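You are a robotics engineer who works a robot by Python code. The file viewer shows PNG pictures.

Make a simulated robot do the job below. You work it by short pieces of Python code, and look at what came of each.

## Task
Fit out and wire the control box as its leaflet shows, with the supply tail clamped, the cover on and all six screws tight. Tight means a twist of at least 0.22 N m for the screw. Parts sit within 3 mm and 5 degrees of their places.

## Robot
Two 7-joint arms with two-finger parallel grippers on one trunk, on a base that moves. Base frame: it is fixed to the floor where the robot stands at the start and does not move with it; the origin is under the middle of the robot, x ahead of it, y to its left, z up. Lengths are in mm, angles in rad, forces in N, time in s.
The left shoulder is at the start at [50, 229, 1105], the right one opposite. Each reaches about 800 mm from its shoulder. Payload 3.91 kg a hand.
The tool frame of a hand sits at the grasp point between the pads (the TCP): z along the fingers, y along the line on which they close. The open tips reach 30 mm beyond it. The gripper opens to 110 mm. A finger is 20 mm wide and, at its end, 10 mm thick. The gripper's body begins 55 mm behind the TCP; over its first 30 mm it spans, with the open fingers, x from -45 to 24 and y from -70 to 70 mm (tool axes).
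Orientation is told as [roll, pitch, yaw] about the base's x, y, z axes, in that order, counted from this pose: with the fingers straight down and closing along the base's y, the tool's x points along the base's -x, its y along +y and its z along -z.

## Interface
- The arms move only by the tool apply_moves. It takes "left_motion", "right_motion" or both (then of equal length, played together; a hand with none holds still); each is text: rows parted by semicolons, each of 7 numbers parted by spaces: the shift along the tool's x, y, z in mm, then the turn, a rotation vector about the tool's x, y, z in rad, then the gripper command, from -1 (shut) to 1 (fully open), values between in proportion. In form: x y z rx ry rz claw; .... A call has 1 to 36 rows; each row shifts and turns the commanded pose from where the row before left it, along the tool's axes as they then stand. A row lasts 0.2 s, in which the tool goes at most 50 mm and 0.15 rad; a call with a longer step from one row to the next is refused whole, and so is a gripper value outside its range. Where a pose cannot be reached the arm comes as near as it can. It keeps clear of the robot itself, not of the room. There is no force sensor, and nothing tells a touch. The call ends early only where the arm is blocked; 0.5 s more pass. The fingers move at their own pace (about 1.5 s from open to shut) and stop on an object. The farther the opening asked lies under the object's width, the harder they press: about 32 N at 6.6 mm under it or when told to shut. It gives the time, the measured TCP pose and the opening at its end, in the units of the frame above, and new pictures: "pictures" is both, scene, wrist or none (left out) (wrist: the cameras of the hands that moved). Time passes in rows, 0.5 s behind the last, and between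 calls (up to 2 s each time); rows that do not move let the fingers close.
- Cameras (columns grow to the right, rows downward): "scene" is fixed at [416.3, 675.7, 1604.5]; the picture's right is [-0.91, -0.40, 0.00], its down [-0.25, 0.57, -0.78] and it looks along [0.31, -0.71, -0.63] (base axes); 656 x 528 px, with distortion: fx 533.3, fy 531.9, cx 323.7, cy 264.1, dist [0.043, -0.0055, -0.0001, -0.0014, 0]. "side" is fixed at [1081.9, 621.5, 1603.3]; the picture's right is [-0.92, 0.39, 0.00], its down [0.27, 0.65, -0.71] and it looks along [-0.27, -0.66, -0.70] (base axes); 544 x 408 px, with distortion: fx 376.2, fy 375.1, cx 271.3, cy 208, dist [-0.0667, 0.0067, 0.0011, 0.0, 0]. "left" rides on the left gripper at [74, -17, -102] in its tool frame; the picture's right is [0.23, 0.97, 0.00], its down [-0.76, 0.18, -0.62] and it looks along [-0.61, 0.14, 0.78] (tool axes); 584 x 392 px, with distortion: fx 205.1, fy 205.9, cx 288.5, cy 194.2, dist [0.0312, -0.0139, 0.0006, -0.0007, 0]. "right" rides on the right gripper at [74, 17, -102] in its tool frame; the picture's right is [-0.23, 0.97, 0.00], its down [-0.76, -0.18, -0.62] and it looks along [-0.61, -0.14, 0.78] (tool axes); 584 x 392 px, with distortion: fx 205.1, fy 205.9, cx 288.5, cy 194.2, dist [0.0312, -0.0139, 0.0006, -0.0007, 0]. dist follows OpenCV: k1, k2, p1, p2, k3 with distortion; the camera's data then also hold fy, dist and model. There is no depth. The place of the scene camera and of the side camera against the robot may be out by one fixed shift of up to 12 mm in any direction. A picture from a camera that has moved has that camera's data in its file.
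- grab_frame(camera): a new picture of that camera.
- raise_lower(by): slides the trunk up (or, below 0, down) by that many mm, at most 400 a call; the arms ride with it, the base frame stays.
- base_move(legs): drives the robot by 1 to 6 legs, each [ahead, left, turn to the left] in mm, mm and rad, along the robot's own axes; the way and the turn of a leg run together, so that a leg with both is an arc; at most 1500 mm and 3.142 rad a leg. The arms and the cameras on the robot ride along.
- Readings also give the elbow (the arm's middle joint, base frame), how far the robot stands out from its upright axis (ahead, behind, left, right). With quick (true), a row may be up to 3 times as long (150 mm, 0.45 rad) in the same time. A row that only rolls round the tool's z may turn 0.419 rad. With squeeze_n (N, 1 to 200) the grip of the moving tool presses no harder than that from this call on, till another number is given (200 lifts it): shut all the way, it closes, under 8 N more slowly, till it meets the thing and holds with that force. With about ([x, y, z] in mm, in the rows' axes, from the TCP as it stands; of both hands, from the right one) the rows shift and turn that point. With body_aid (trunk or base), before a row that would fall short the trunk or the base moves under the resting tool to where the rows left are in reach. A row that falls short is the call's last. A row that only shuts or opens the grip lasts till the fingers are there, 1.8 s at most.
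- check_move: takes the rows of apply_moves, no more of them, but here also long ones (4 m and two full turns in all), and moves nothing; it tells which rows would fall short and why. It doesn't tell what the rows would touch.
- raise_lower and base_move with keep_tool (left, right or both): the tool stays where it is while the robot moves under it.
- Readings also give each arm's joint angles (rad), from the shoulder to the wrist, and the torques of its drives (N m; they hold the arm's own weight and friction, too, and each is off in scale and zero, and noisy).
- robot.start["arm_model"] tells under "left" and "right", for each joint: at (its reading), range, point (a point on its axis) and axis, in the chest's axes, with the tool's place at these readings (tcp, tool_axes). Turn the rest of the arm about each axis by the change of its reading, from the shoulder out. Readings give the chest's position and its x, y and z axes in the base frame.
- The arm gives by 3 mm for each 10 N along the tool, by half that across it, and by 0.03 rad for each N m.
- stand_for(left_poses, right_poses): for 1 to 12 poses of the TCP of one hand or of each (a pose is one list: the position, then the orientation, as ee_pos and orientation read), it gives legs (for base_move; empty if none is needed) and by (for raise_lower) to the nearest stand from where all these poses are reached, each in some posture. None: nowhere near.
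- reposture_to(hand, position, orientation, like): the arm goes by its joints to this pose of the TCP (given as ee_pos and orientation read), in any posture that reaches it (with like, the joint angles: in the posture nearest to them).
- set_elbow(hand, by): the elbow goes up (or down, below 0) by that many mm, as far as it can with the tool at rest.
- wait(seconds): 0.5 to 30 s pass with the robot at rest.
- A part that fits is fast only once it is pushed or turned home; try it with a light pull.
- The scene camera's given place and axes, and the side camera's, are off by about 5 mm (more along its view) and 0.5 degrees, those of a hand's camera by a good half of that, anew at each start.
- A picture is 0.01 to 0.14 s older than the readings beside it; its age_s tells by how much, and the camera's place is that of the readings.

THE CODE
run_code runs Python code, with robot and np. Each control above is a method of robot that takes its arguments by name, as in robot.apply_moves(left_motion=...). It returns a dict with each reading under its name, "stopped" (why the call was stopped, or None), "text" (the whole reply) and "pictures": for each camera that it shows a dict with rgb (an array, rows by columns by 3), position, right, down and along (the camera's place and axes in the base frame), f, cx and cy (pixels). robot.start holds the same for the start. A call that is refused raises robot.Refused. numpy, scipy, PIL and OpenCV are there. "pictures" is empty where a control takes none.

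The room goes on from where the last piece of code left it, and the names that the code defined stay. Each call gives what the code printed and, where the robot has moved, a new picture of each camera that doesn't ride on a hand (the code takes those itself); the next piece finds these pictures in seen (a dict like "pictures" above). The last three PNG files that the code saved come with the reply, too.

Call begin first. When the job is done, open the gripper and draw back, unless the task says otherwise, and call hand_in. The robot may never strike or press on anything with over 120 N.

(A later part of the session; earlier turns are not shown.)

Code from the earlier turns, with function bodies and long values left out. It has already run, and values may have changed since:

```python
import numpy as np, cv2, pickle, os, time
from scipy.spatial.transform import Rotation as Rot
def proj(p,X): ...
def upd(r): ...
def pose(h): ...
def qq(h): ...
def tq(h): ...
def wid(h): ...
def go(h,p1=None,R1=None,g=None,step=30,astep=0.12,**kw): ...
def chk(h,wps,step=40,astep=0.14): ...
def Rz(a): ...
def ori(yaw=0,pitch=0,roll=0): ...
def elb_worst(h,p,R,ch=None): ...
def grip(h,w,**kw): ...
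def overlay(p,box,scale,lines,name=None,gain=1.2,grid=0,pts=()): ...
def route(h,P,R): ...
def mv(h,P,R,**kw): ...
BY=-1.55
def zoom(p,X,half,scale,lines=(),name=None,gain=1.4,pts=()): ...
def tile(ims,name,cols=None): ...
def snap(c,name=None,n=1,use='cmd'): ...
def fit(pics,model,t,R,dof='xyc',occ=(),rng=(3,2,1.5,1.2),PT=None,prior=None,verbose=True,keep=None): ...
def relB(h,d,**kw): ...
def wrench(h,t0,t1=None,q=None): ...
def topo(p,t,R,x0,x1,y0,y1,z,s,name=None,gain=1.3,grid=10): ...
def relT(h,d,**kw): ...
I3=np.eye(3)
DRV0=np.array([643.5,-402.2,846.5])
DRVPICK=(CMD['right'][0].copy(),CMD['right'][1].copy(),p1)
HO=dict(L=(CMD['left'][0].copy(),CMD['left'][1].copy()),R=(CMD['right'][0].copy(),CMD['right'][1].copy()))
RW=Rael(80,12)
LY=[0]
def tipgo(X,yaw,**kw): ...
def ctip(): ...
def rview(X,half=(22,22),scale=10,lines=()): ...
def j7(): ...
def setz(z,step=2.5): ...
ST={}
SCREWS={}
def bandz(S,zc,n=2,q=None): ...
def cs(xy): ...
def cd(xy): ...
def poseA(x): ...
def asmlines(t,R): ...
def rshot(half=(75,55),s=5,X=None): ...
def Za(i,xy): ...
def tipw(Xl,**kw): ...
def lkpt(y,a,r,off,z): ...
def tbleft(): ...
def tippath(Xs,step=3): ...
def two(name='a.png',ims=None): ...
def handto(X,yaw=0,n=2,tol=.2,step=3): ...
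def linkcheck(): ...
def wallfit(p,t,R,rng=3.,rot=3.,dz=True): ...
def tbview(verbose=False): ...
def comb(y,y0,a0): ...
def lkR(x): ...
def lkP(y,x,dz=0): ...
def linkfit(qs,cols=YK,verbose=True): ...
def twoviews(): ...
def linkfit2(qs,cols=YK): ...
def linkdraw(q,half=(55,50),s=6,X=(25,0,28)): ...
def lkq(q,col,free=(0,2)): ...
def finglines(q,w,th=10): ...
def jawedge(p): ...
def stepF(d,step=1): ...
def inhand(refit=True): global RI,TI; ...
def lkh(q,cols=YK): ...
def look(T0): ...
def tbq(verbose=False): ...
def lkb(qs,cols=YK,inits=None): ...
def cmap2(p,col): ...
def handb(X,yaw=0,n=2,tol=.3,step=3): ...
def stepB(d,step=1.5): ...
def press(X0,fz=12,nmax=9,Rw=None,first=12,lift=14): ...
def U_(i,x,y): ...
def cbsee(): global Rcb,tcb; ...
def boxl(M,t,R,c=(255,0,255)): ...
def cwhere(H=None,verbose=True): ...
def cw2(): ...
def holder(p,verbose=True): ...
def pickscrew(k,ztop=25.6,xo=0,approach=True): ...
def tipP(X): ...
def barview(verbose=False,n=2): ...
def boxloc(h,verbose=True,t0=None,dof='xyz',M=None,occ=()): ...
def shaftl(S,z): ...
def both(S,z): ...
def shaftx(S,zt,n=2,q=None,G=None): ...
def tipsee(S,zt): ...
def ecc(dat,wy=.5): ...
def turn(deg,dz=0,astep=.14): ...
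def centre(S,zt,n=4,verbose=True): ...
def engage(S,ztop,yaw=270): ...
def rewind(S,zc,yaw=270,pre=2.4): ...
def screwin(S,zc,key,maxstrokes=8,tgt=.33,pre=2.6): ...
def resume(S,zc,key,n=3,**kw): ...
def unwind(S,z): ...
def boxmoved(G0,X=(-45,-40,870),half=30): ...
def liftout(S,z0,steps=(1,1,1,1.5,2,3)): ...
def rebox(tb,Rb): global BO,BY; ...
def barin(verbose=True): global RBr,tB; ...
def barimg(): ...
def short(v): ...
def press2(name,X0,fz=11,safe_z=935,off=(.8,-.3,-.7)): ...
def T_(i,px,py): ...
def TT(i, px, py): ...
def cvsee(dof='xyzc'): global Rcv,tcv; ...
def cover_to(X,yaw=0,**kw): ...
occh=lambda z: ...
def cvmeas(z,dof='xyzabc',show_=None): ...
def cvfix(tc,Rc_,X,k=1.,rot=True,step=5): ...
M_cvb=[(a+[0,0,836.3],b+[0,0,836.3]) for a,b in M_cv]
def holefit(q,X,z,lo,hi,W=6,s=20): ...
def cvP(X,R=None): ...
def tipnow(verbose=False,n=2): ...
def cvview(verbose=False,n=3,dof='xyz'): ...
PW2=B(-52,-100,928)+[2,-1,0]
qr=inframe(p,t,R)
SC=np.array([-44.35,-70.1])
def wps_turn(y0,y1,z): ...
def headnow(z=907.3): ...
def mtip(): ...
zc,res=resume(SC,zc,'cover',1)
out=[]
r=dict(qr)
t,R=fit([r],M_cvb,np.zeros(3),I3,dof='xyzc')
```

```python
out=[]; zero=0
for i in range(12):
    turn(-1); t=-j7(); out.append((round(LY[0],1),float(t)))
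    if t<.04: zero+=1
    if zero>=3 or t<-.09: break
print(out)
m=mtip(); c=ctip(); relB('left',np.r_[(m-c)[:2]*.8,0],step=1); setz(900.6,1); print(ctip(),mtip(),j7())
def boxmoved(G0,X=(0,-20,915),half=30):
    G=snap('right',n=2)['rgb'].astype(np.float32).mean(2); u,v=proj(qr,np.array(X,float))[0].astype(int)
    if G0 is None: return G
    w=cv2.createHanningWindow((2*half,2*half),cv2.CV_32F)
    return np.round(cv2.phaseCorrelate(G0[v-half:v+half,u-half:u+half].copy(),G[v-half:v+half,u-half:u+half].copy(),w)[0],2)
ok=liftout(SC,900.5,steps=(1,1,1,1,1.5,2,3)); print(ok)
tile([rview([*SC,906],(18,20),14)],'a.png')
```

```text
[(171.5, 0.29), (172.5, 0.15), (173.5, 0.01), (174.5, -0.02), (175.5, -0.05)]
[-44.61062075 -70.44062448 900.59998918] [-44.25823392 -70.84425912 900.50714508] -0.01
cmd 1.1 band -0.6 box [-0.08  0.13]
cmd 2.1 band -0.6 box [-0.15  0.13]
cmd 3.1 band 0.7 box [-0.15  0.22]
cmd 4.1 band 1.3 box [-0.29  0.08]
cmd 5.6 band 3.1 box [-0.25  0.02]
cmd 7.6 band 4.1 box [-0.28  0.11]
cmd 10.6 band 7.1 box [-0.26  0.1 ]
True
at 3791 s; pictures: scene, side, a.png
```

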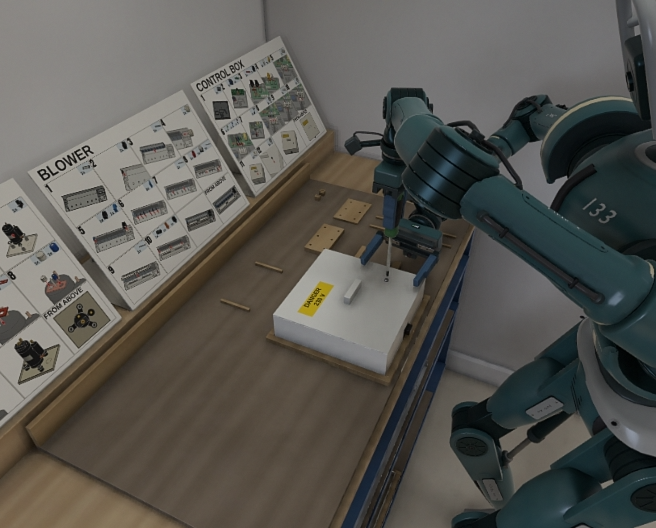

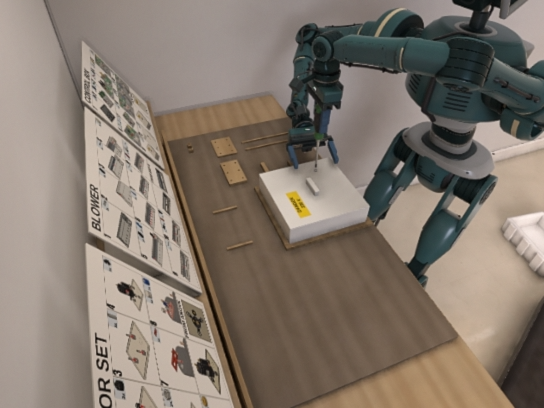

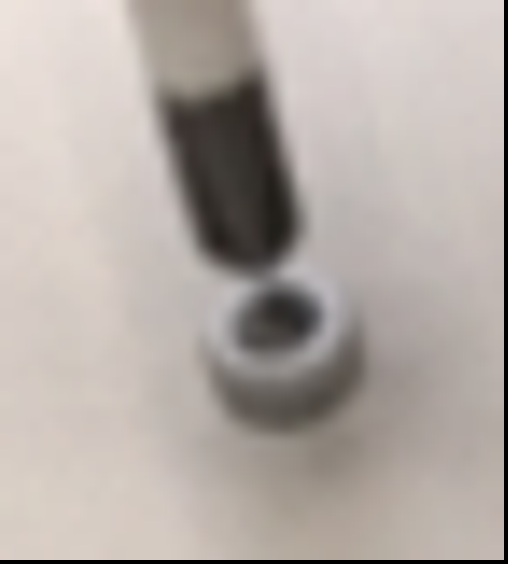

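```python
setz(930,6); tipgo([*SC,990],LY[0],step=20)
turn(LY[0]-90)
mv('left',np.array([600,150,1160.]),Rz(BY)@ori(90))
p=snap('right',n=4); r=dict(qr); r['rgb']=p['rgb']; i0=zoom(r,[*SC,903],(16,16),16,gain=1.1)
s0=robot.start['pictures']; print(s0.keys()); ps=snap('scene',n=3); pd=snap('side',n=3)
a=dict(ps); a['rgb']=s0['scene']['rgb']; b=dict(pd); b['rgb']=s0['side']['rgb']
tile([zoom(a,DRV0,(70,45),6,gain=1.4),zoom(b,DRV0,(60,40),7,gain=1.2),zoom(ps,DRV0,(70,45),6,gain=1.4),zoom(pd,DRV0,(60,40),7,gain=1.2)],'a.png',2); tile([i0],'b.png')
print(DRVPICK,DRV0)
```

```text
dict_keys(['scene', 'right', 'left', 'side'])
(array([ 643.25326698, -402.11042243,  870.91254927]), array([[ 0.9994906 , -0.03191439,  0.00008024],
       [-0.0319144 , -0.99949059,  0.00016997],
       [ 0.00007478, -0.00017245, -0.99999998]]), {'position': array([ 713.16484049, -420.87081834,  971.77696012]), 'right': array([-0.26022834, -0.9655471 , -0.00009281]), 'down': array([-0.75607165,  0.20371201,  0.62197836]), 'along': array([-0.60053049,  0.16192657, -0.78303443]), 'f': 205.1, 'cx': 288.5, 'cy': 194.2, 'fy': 205.9, 'dist': array([ 0.0312, -0.0139,  0.0006, -0.0007,  0.    ]), 'model': 'radial', 'age_s': 0.099, 'rgb': array([[[108,  90,  79],
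        [110,  92,  79],
        [110,  93,  79],
        ...,
        [146, 119,  90],
        [148, 121,  92],
        [148, 120,  92]],

       [[107,  90,  78],
        [110,  93,  80],
        [110,  93,  79],
        ...,
        [147, 120,  91],
        [148, 120,  92],
        [147, 120,  91]],

       [[108,  91,  78],
        [109,  93,  80],
        [109,  93,  79],
        ...,
        [147, 120,  91],
        [147, 120,  91],
        [146, 119,  90]],

       ...,

       [[148, 123, 105],
        [147, 123, 104],
        [146, 123, 104],
        ...,
        [ 46,  53,  50],
        [ 45,  52,  50],
        [ 44,  52,  50]],

       [[147, 122, 103],
        [147, 122, 103],
        [145, 121, 102],
        ...,
        [ 46,  52,  50],
        [ 46,  53,  51],
        [ 44,  53,  51]],

       [[147, 122, 102],
        [146, 120, 102],
        [144, 119, 101],
        ...,
        [ 46,  52,  50],
        [ 46,  53,  51],
        [ 44,  52,  50]]], shape=(392, 584, 3), dtype=uint8), 'cam': 'right', 'meas': (array([ 641.2, -400.8,  869.7]), array([[ 0.99921581, -0.03958023,  0.00107838],
       [-0.03958229, -0.99921439,  0.00195885],
       [ 0.001     , -0.002     , -0.9999975 ]])), 'cmd': (array([ 643.25326698, -402.11042243,  870.91254927]), array([[ 0.9994906 , -0.03191439,  0.00008024],
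       [-0.0319144 , -0.99949059,  0.00016997],
       [ 0.00007478, -0.00017245, -0.99999998]])), 'raw': (array([ 714.3, -419.8,  972.8]), array([[-0.26614789, -0.75598528, -0.59803977],
       [-0.96392823,  0.2069499 ,  0.16737413],
       [-0.00276811,  0.62101369, -0.78379483]])), 'tcp': array([ 642.84261358, -401.84833794,  870.67003942]), 'Rt': array([[ 0.99942751, -0.03383122,  0.00032849],
       [-0.03383141, -0.99942736,  0.00061791],
       [ 0.0003074 , -0.00062867, -0.99999976]]), 'q': array([ 0.869,  1.524, -1.278,  2.012, -1.784,  1.216,  0.791]), 'w': 26.6}) [ 643.5 -402.2  846.5]
at 3798 s; pictures: scene, side, a.png, b.png
```

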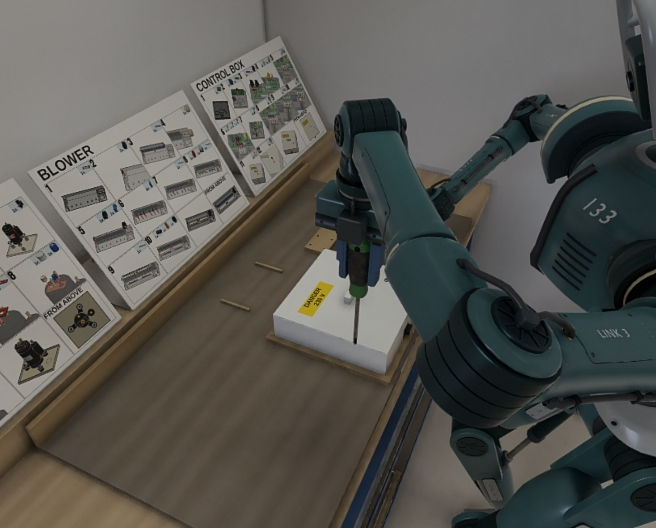

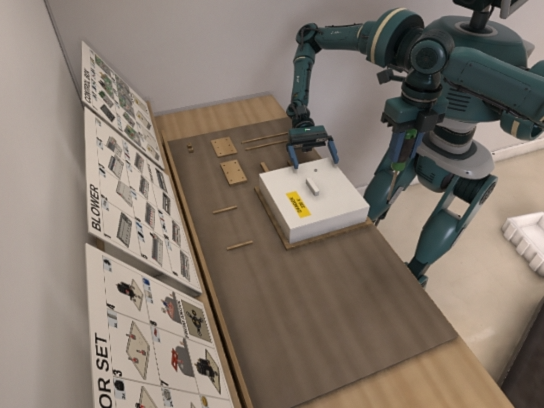

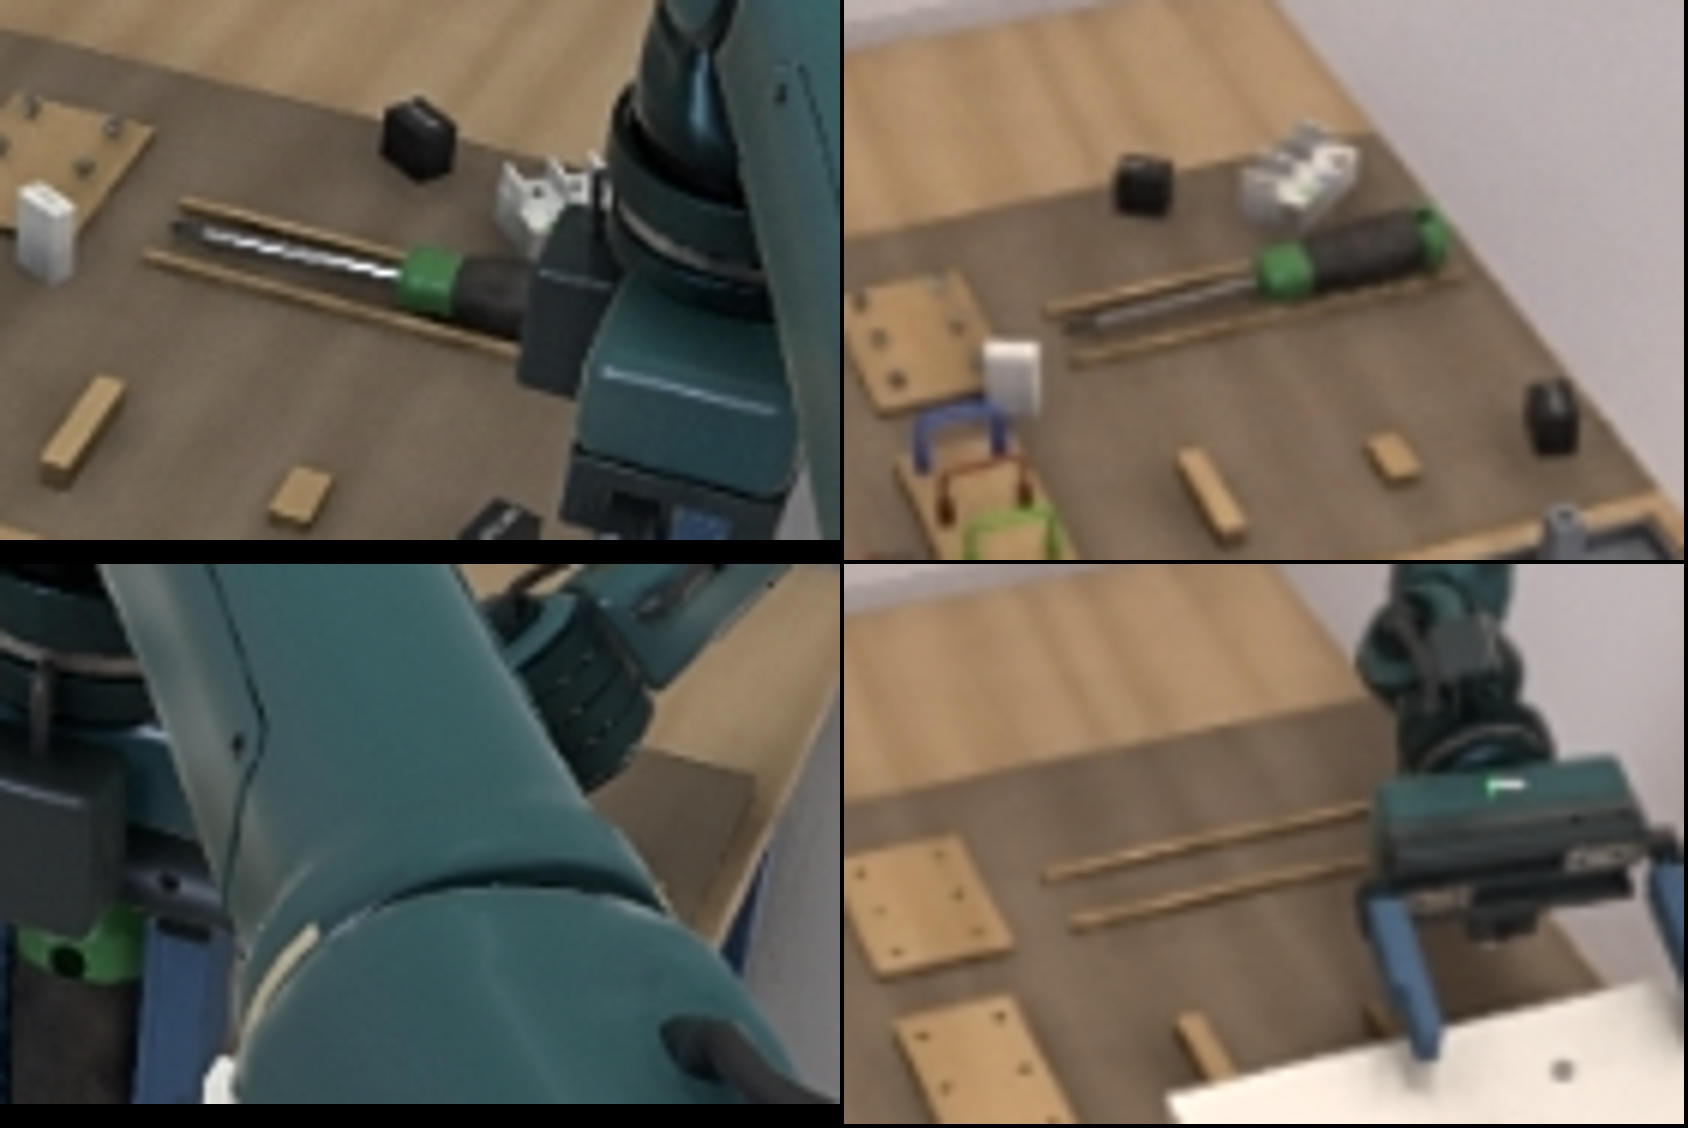

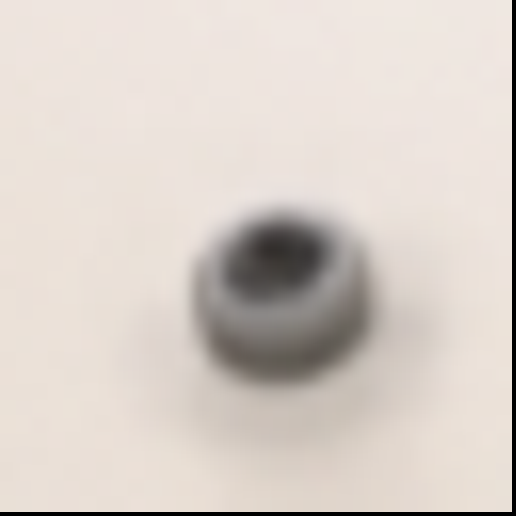

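```python
go('right',PW2+[0,-15,80],RW,step=15); grip('right',50)
UP=np.array([0,0,40.]); PL_,RL_=HO['L'][0]+UP,HO['L'][1]; PR_,RR_=HO['R'][0]+UP,HO['R'][1]
w=route('right',np.array([690,-250,1100.]),RR_); print([a.round(0) for a,b in w],elb_worst('right',np.array([690,-250,1100.]),RR_),elb_worst('right',PR_,RR_))
print(chk('right',w+[(PR_+[0,0,70],RR_),(PR_,RR_)]))
w2=route('left',PL_-RL_[:,2]*110+[0,0,60],RL_); print([a.round(0) for a,b in w2]); print(chk('left',w2+[(PL_,RL_)]))
print(qq('left'),qq('right'))
```

```text
[array([ 658., -209., 1054.]), array([ 690., -250., 1100.])] (370, -501) (461, -311)
every row is in reach
[array([ 631.,  106., 1100.])]
every row is in reach
[ 1.991  0.613 -1.567  1.784 -1.18   1.737 -0.637] [ 0.499  1.532 -1.009  2.231 -0.017  0.405 -2.025]
at 3804 s; pictures: scene, side
```

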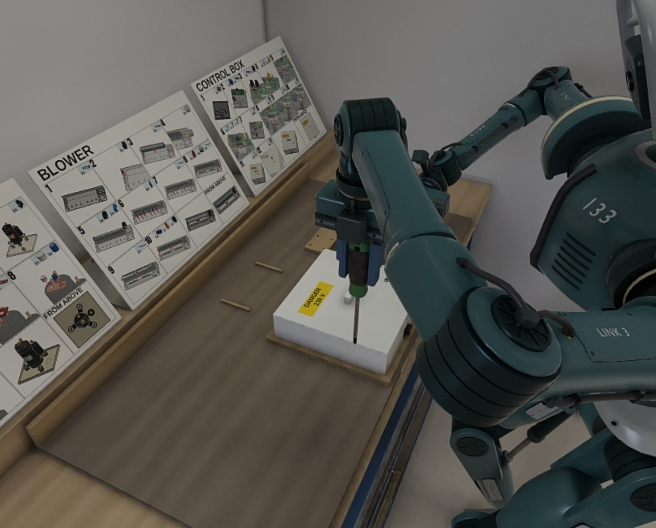

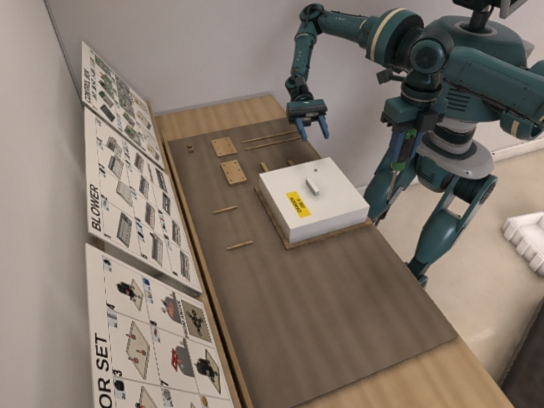

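```python
mv('right',np.array([690,-250,1100.]),RR_)
mv('left',PL_-RL_[:,2]*110+[0,0,60],RL_); go('left',PL_,RL_,step=15)
go('right',[700,-150,1136],RR_,step=25); go('right',PR_+[0,0,70],RR_,step=15); go('right',PR_+[0,0,45],RR_,step=8); robot.wait(seconds=.5)
p=snap('right',n=3); pl=snap('left',n=2)
Pm,Rm=pl['tcp'],pl['Rt']
ax=[np.array([Pm+Rm@[.4,.1,z] for z in(-46,164)])]+[np.array([Pm+Rm@[13.5*np.cos(a),13.5*np.sin(a),z] for a in np.linspace(0,2*np.pi,25)]) for z in (35,62)]
overlay(p,(100,0,484,300),4,ax,'a.png',1.3,0,()); overlay(pl,(100,0,484,300),4,ax,'b.png',1.3,0,())
print(pose('left')[0]-PL_,pose('right')[0]-PR_)
overlay(DRVPICK[2],(100,0,484,300),4,[],'c.png',1.3,0,());
```

```text
[ 1.34568418 -0.60475607 -2.17594012] [-0.47898899  0.46319731 46.96240692]
at 3820 s; pictures: scene, side, a.png, b.png, c.png
```

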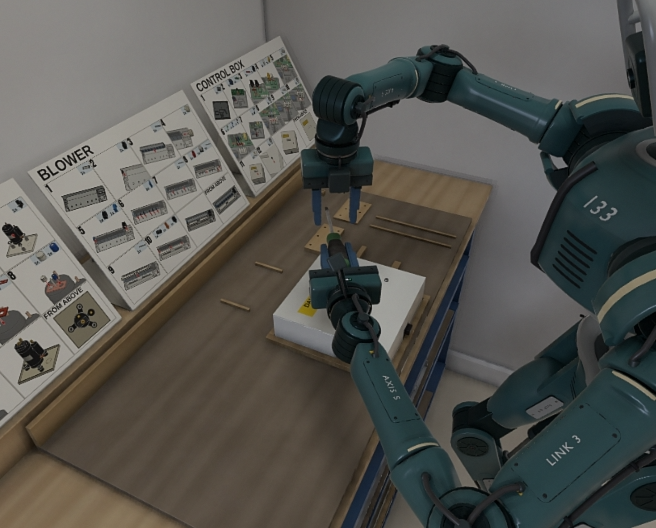

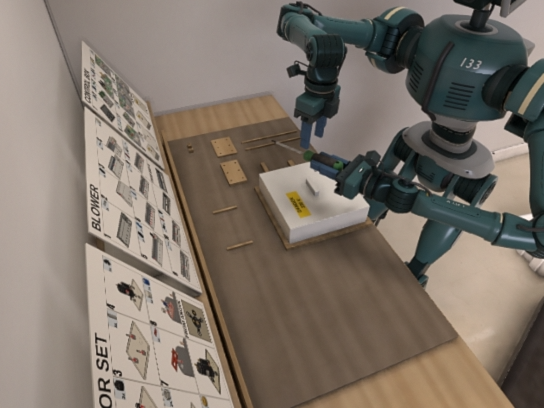

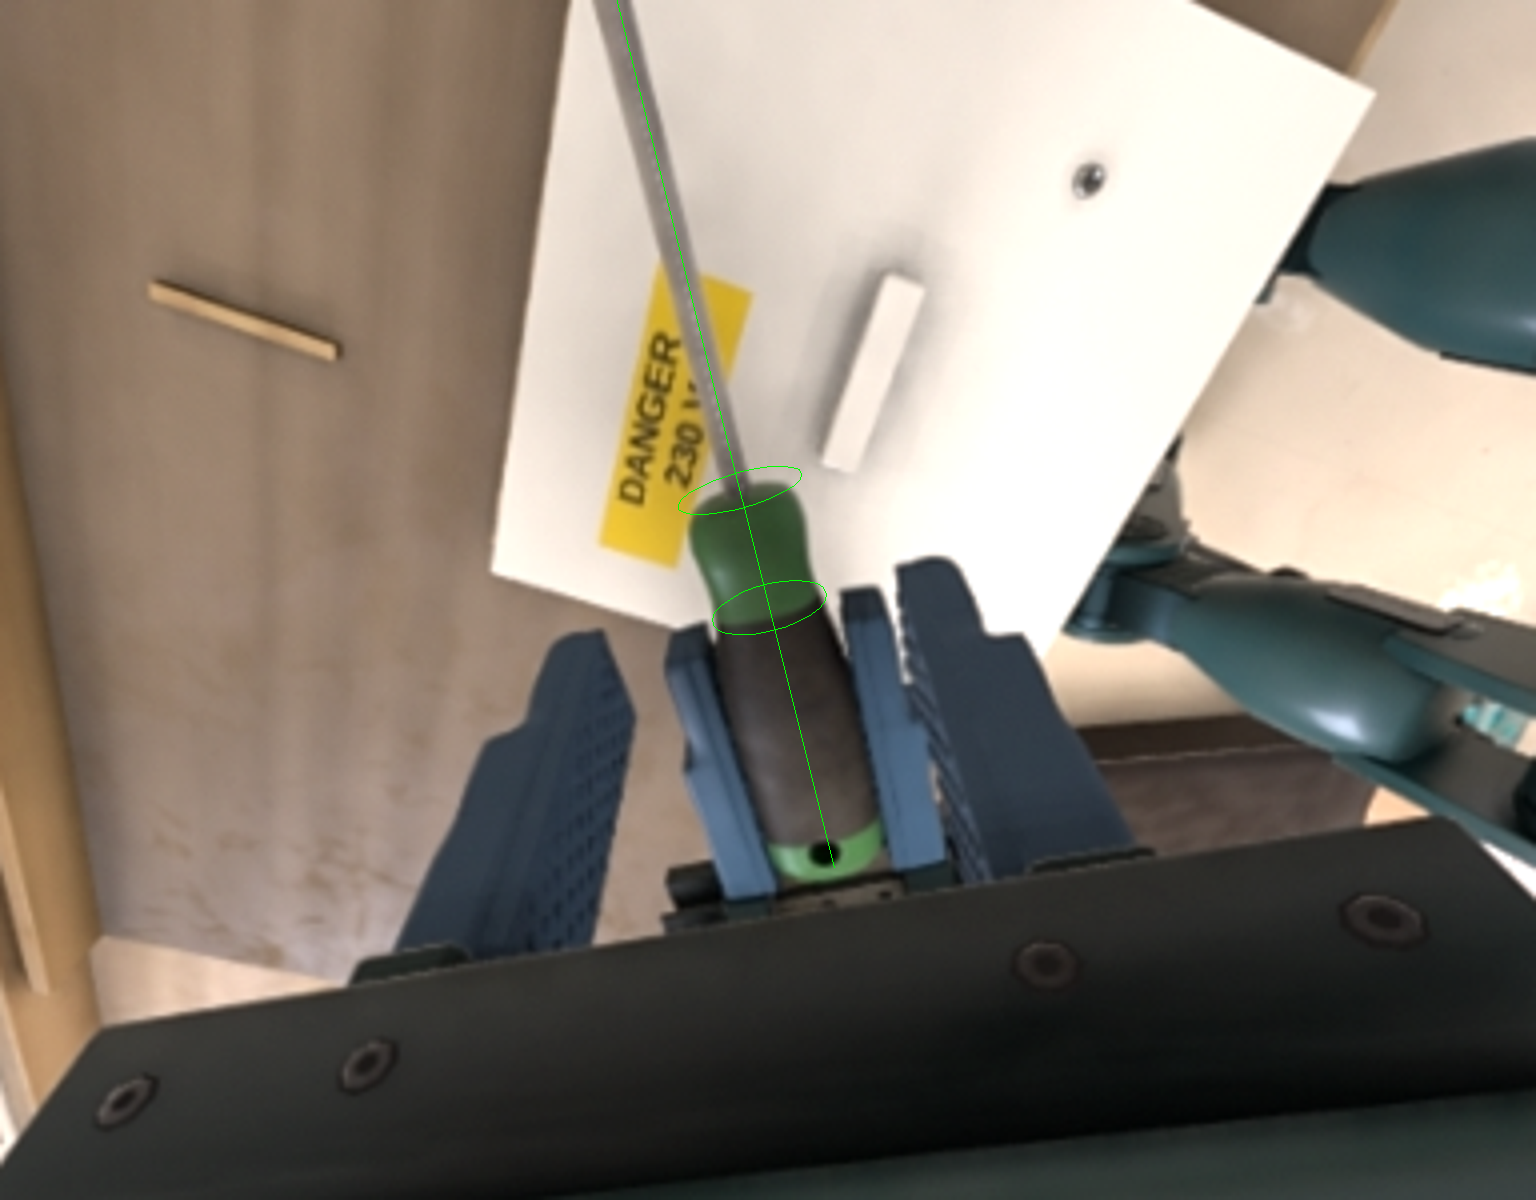

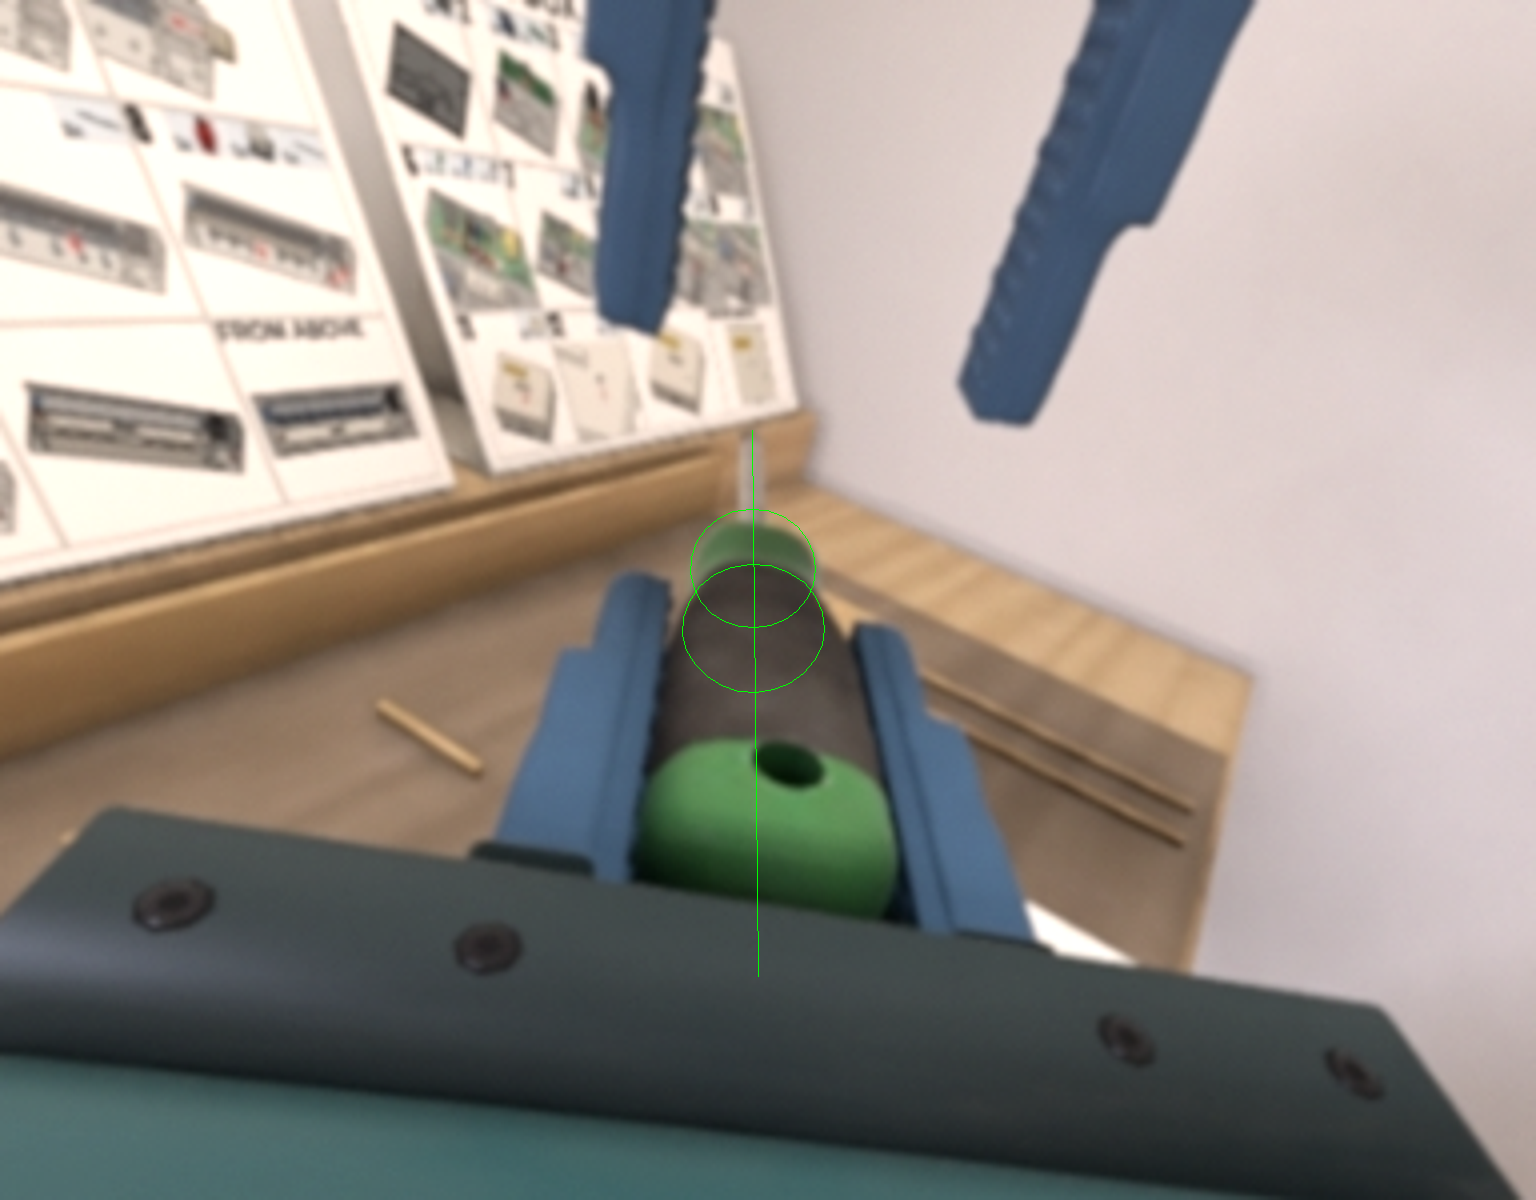

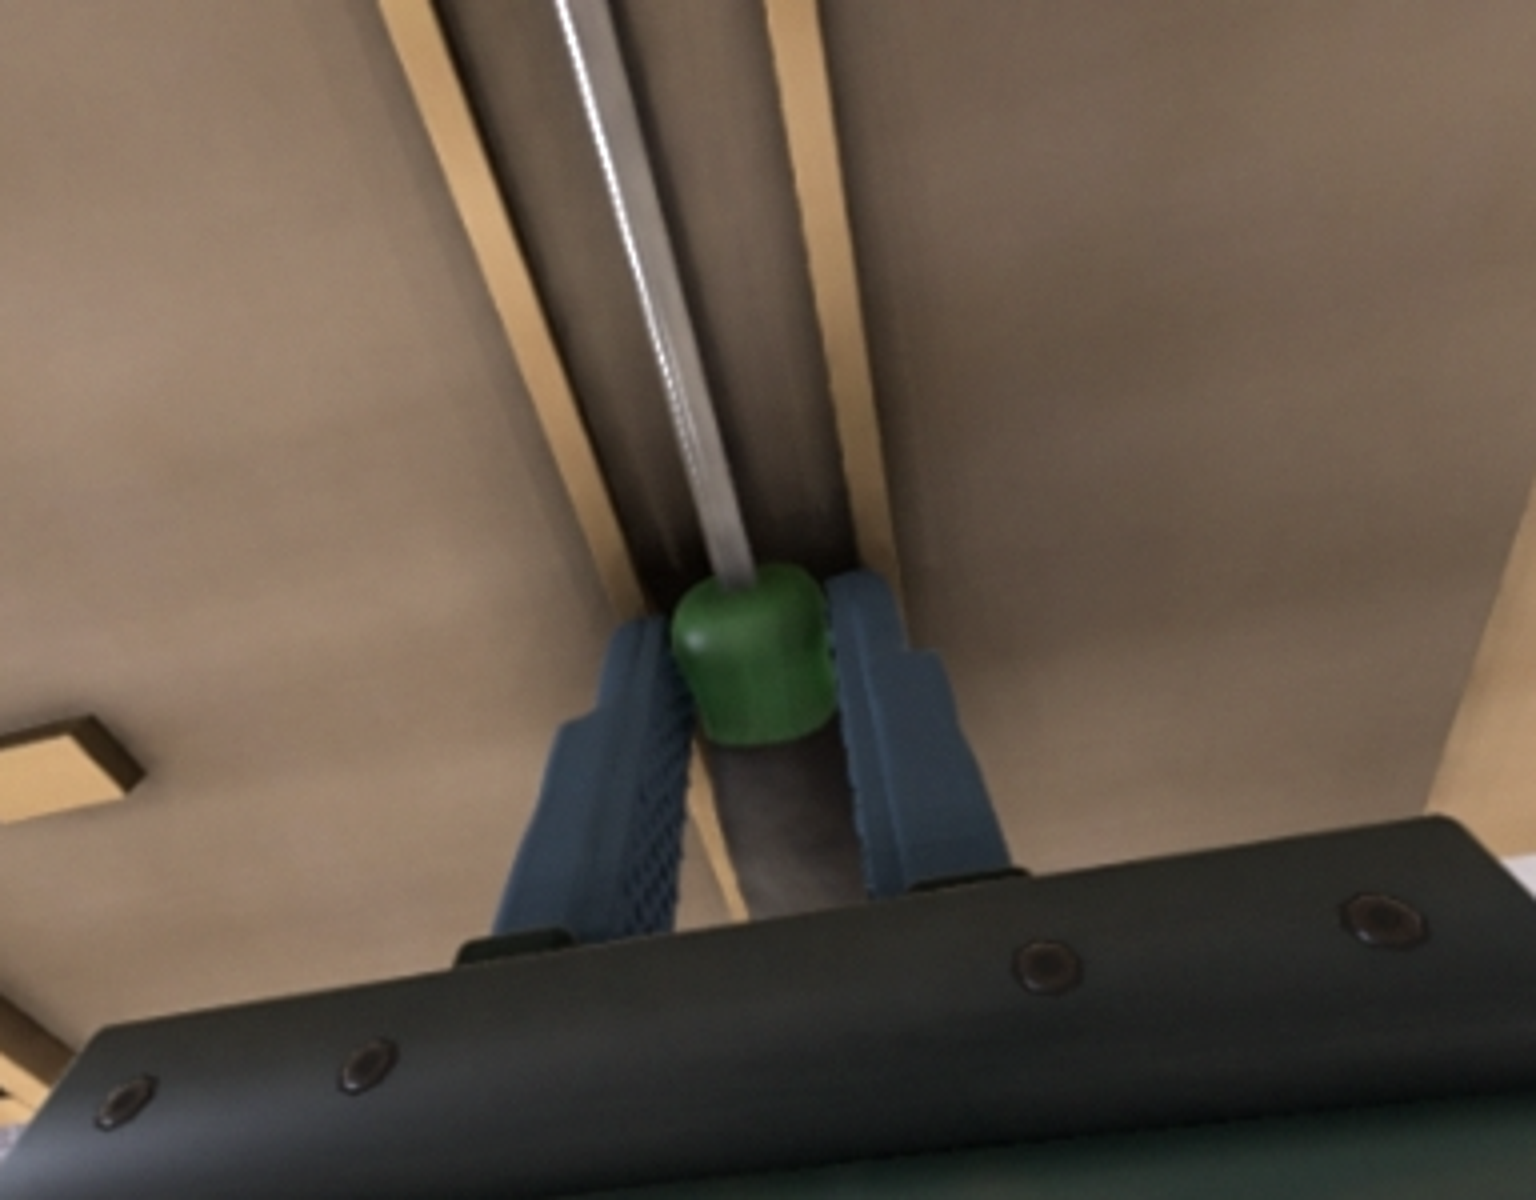

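```python
T0r=tq('right')
go('right',PR_+[0,0,15],RR_,step=6); go('right',PR_+[.5,-.3,-1.5],RR_,step=3); robot.wait(seconds=.5)
print(wrench('right',T0r)[0].round(1)); p=snap('right',n=3); pl=snap('left',n=1)
print('driver axis in right tool',(p['Rt'].T@(pl['tcp']+pl['Rt']@[.4,.1,45]-p['tcp'])).round(1))
tile([overlay(p,(220,90,360,250),5,[],None,1.3,0,()),overlay(DRVPICK[2],(220,90,360,250),5,[],None,1.3,0,())],'a.png',2)
```

```text
[-0.8  0.2  0.6]
driver axis in right tool [-2.   0.1 24.8]
at 3823 s; pictures: scene, side, a.png
```

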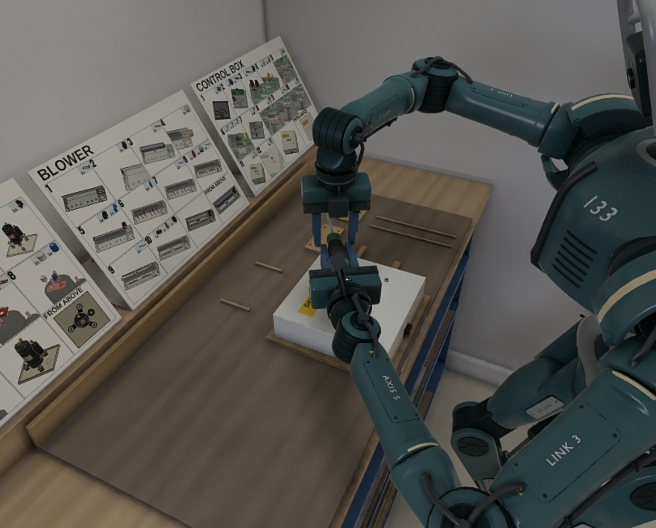

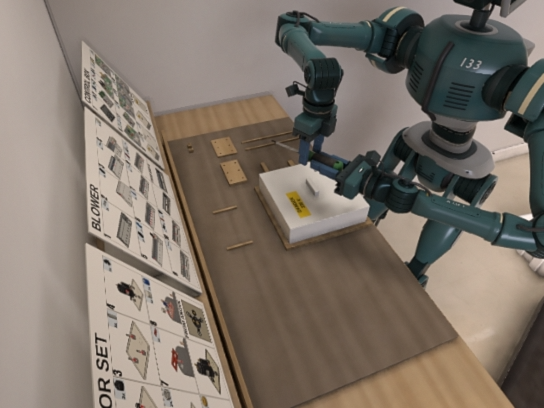

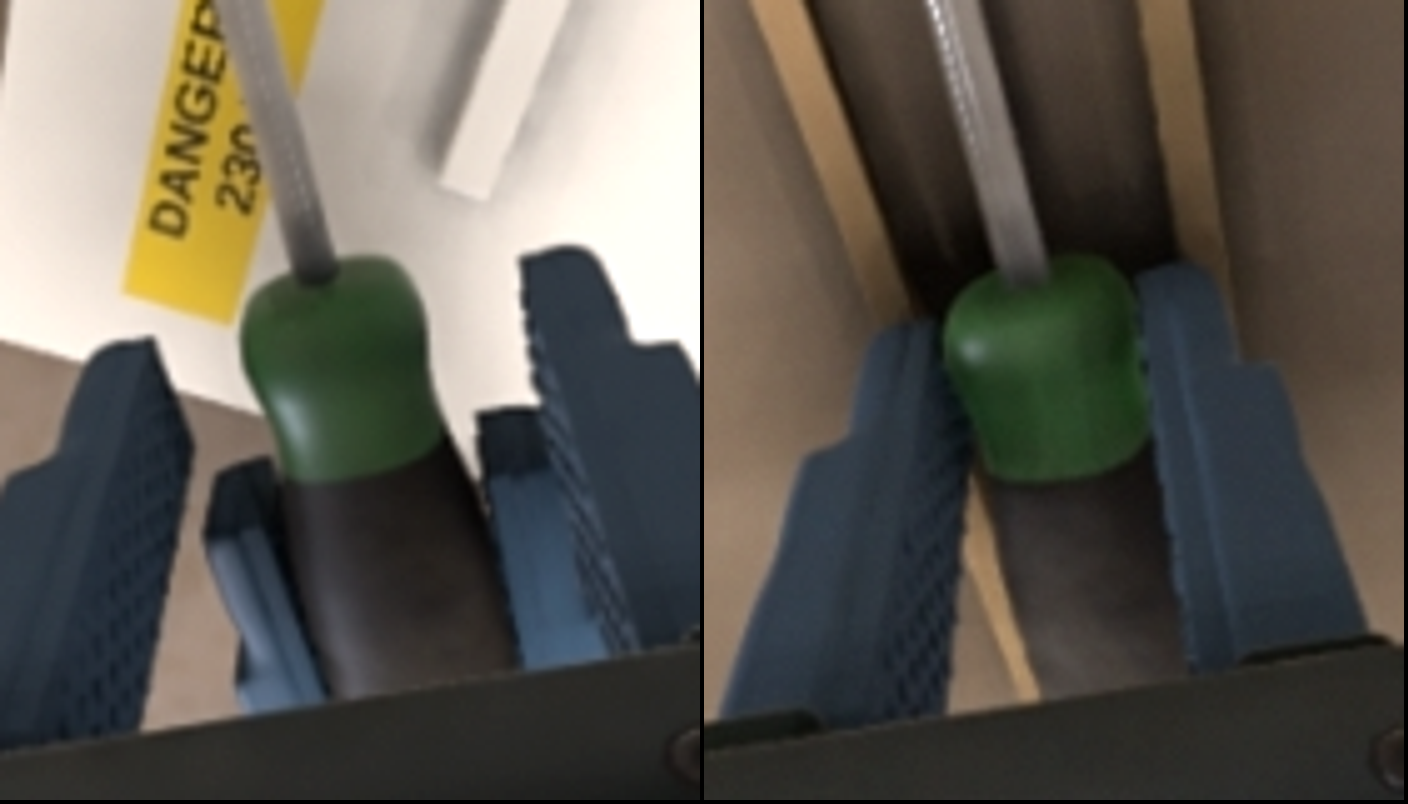

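```python
grip('right',0,squeeze_n=200); upd(robot.wait(seconds=.8)); print(wid('right'),wid('left'))
if 24.5<wid('right')<29:
    grip('left',44); upd(robot.wait(seconds=.5)); p1=snap('right',n=2); print(wid('right'),wid('left'))
    grip('left',60); relT('left',[0,0,-30],step=6); relT('left',[0,0,-70],step=15); p2=snap('right',n=2); print(wid('right'))
    tile([overlay(x,(220,20,360,250),4,[],None,1.3,0,()) for x in(p1,p2,DRVPICK[2])],'a.png',3)
```

```text
25.1 31.3
25.1 44.6
25.1
at 3830 s; pictures: scene, side, a.png
```

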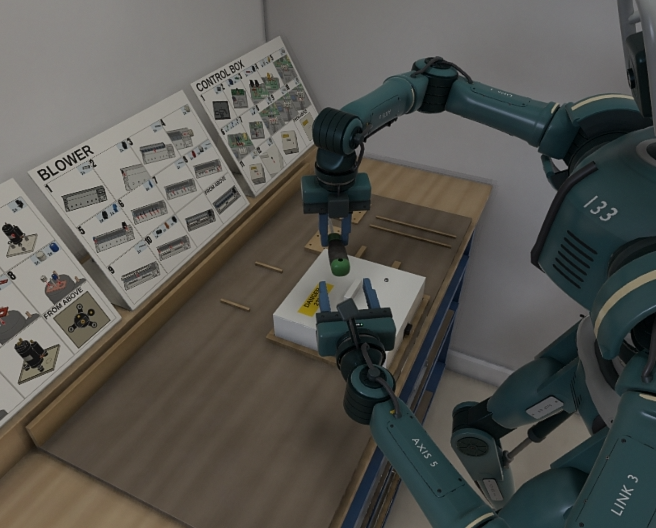

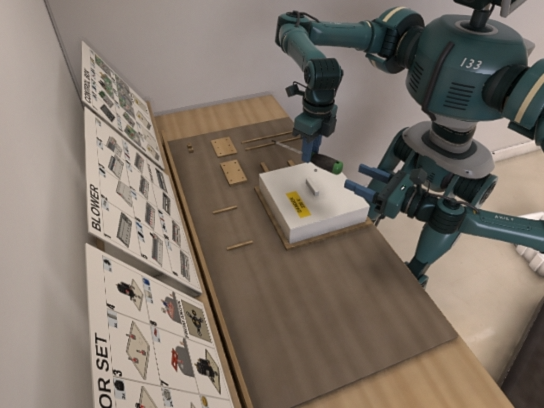

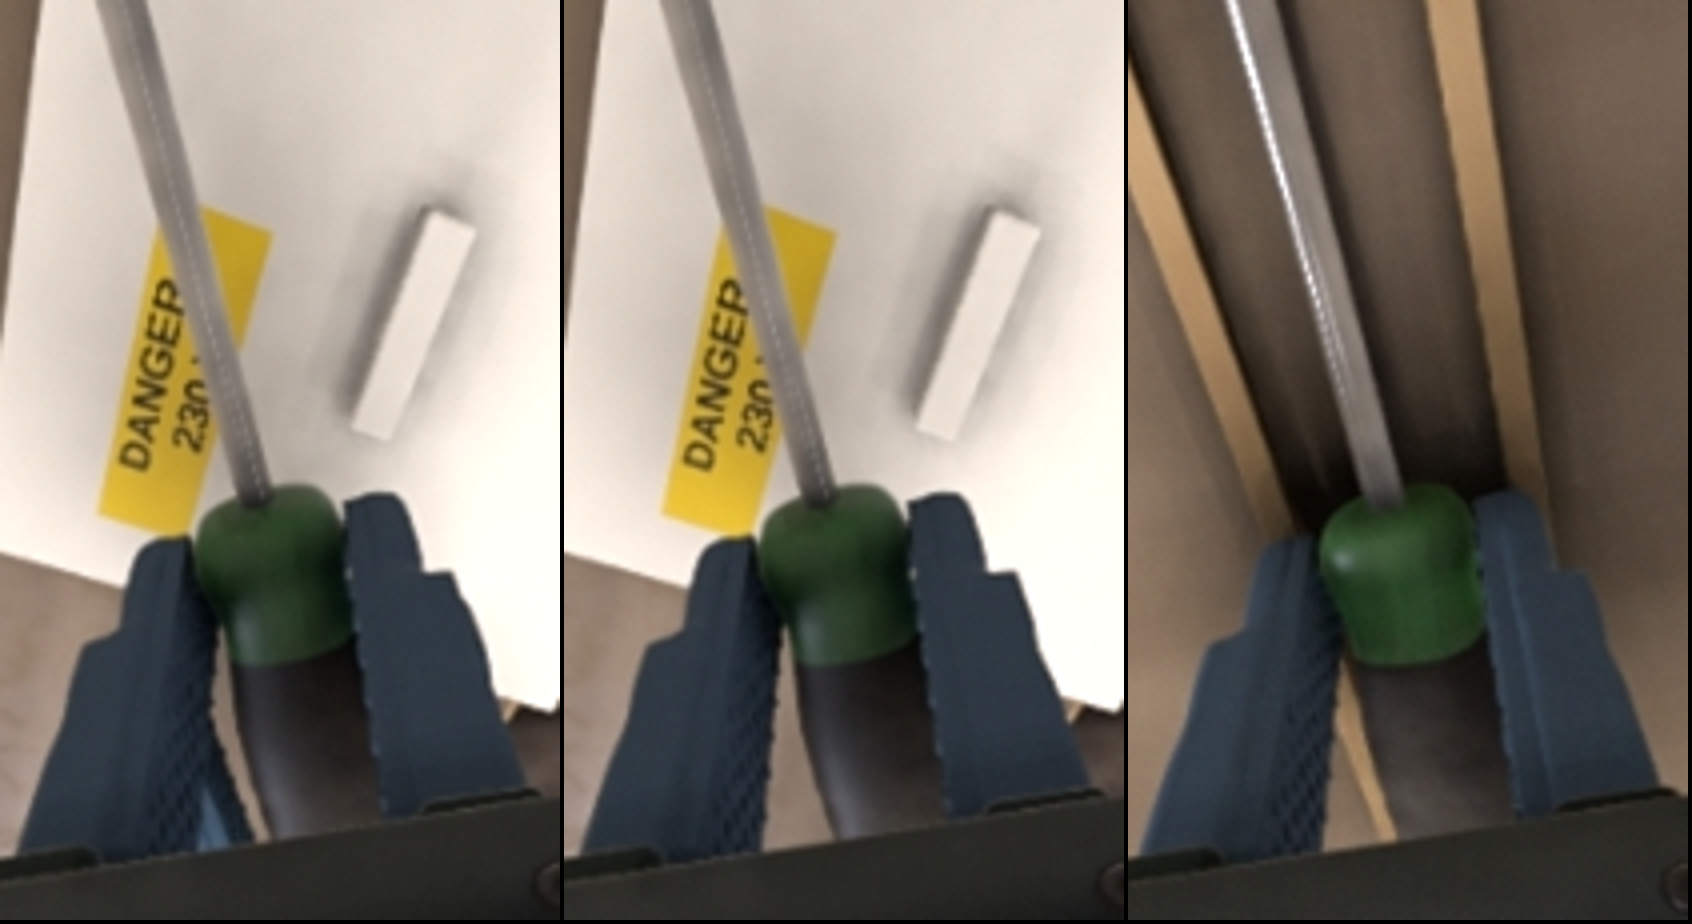

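```python
PD,RD=DRVPICK[0],DRVPICK[1]
print(elb_worst('right',PD,RD),elb_worst('right',PD+[0,0,120],RD))
w=route('right',np.array([690,-250,1050.]),RD); print(chk('right',w+[(PD+[0,0,120],RD),(PD,RD)]))
mv('right',np.array([690,-250,1050.]),RD,step=20); go('right',PD+[0,0,110],RD,step=20); go('right',PD+[0,0,22],RD,step=10); robot.wait(seconds=.5)
p=snap('right',n=3); print(wid('right'),ST.get('right_elbow') if hasattr(ST,'get') else '')
a=topo(DRVPICK[2],np.zeros(3),I3,620,760,-470,-340,837,5); b=topo(p,np.zeros(3),I3,620,760,-470,-340,837,5); tile([a,b],'a.png',2)
```

```text
(357, -578) (334, -583)
every row is in reach
25.1 None
at 3838 s; pictures: scene, side, a.png
```

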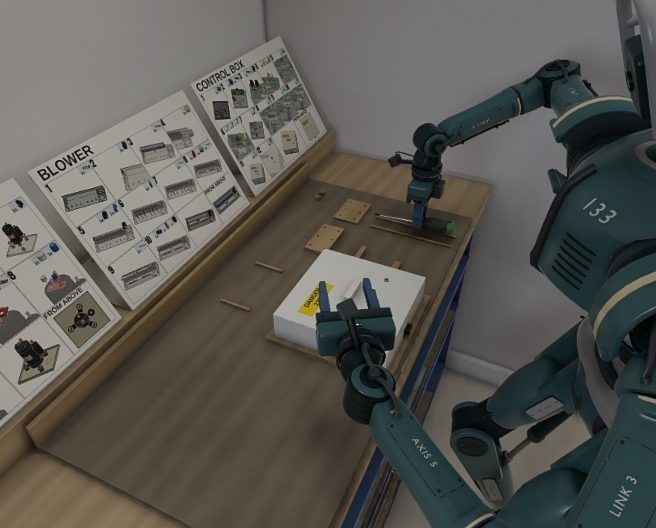

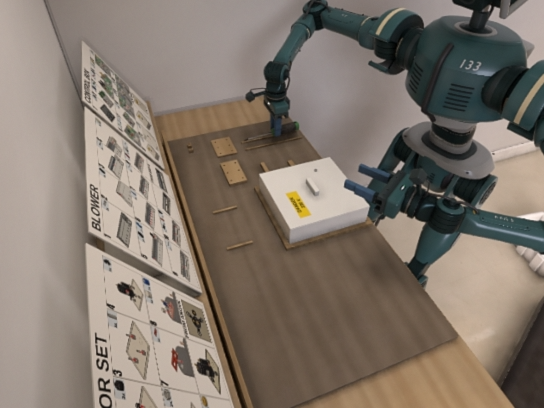

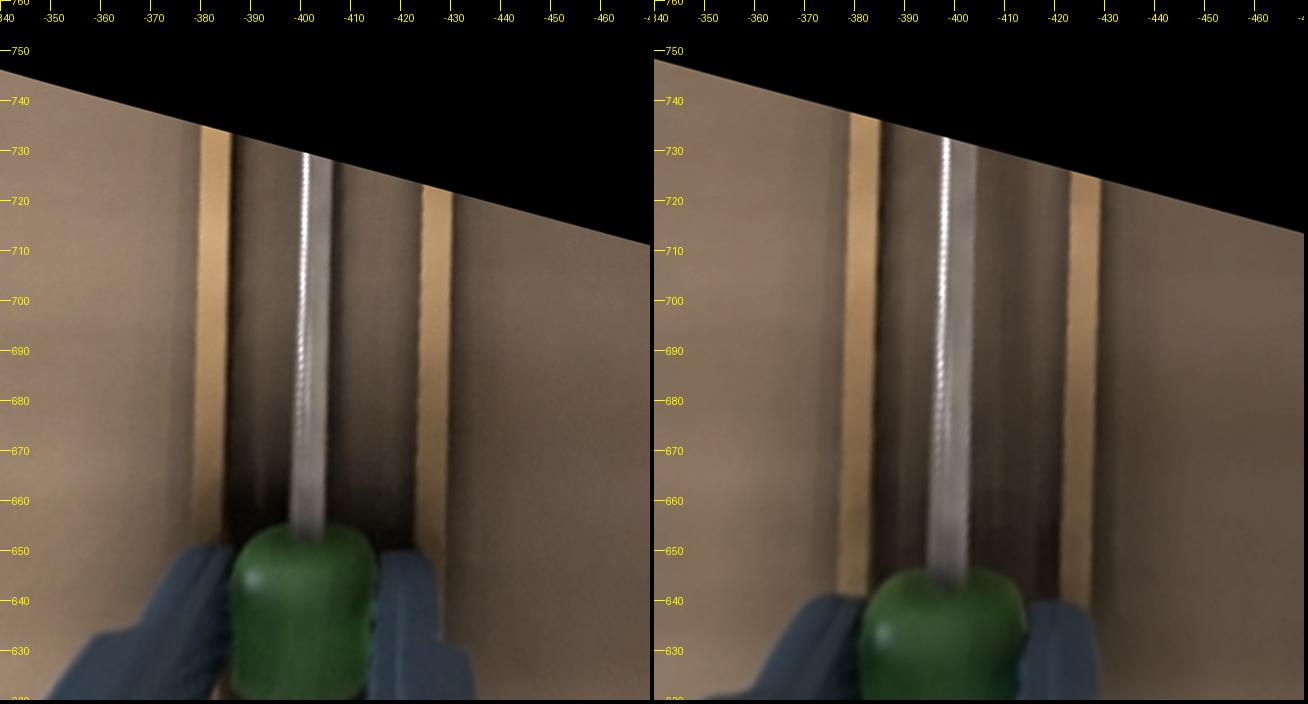

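```python
PD2=PD+[0,1.2,0]
go('right',PD2+[0,0,7],RD,step=4); robot.wait(seconds=.5); T0r=tq('right')
for dz in (4,2.5,1.2,0,-1,-2,-3):
    go('right',PD2+[0,0,dz],RD,step=1.5); F,Mo=wrench('right',T0r); print(dz,(pose('right')[0]-PD2).round(1),F.round(1),Mo.round(2))
    if F[2]<-3.5: break
p1=snap('right',n=2)
tile([overlay(x,(200,20,380,250),4,[],None,1.3,0,()) for x in(p1,DRVPICK[2])],'a.png',2)
```

```text
4 [ 0.  -0.2  4.1] [ 0.3 -0.1 -0.3] [0.1  0.06 0.02]
2.5 [-0.6 -0.4  1.6] [ 0.4  0.1 -1.3] [ 0.02  0.02 -0.01]
1.2 [-0.9 -0.4  0.7] [-0.5 -0.1  0.1] [ 0.07 -0.13 -0.01]
0 [-0.9 -0.4  0.6] [ 0.2  0.  -1. ] [ 0.03 -0.02 -0.01]
-1 [-1.3 -0.6  0.6] [-0.4  0.2 -1.6] [-0.03 -0.04 -0.02]
-2 [-1.3 -0.5  0.5] [ 0.9  1.  -7.2] [-0.02 -0.01 -0.01]
at 3843 s; pictures: scene, side, a.png
```

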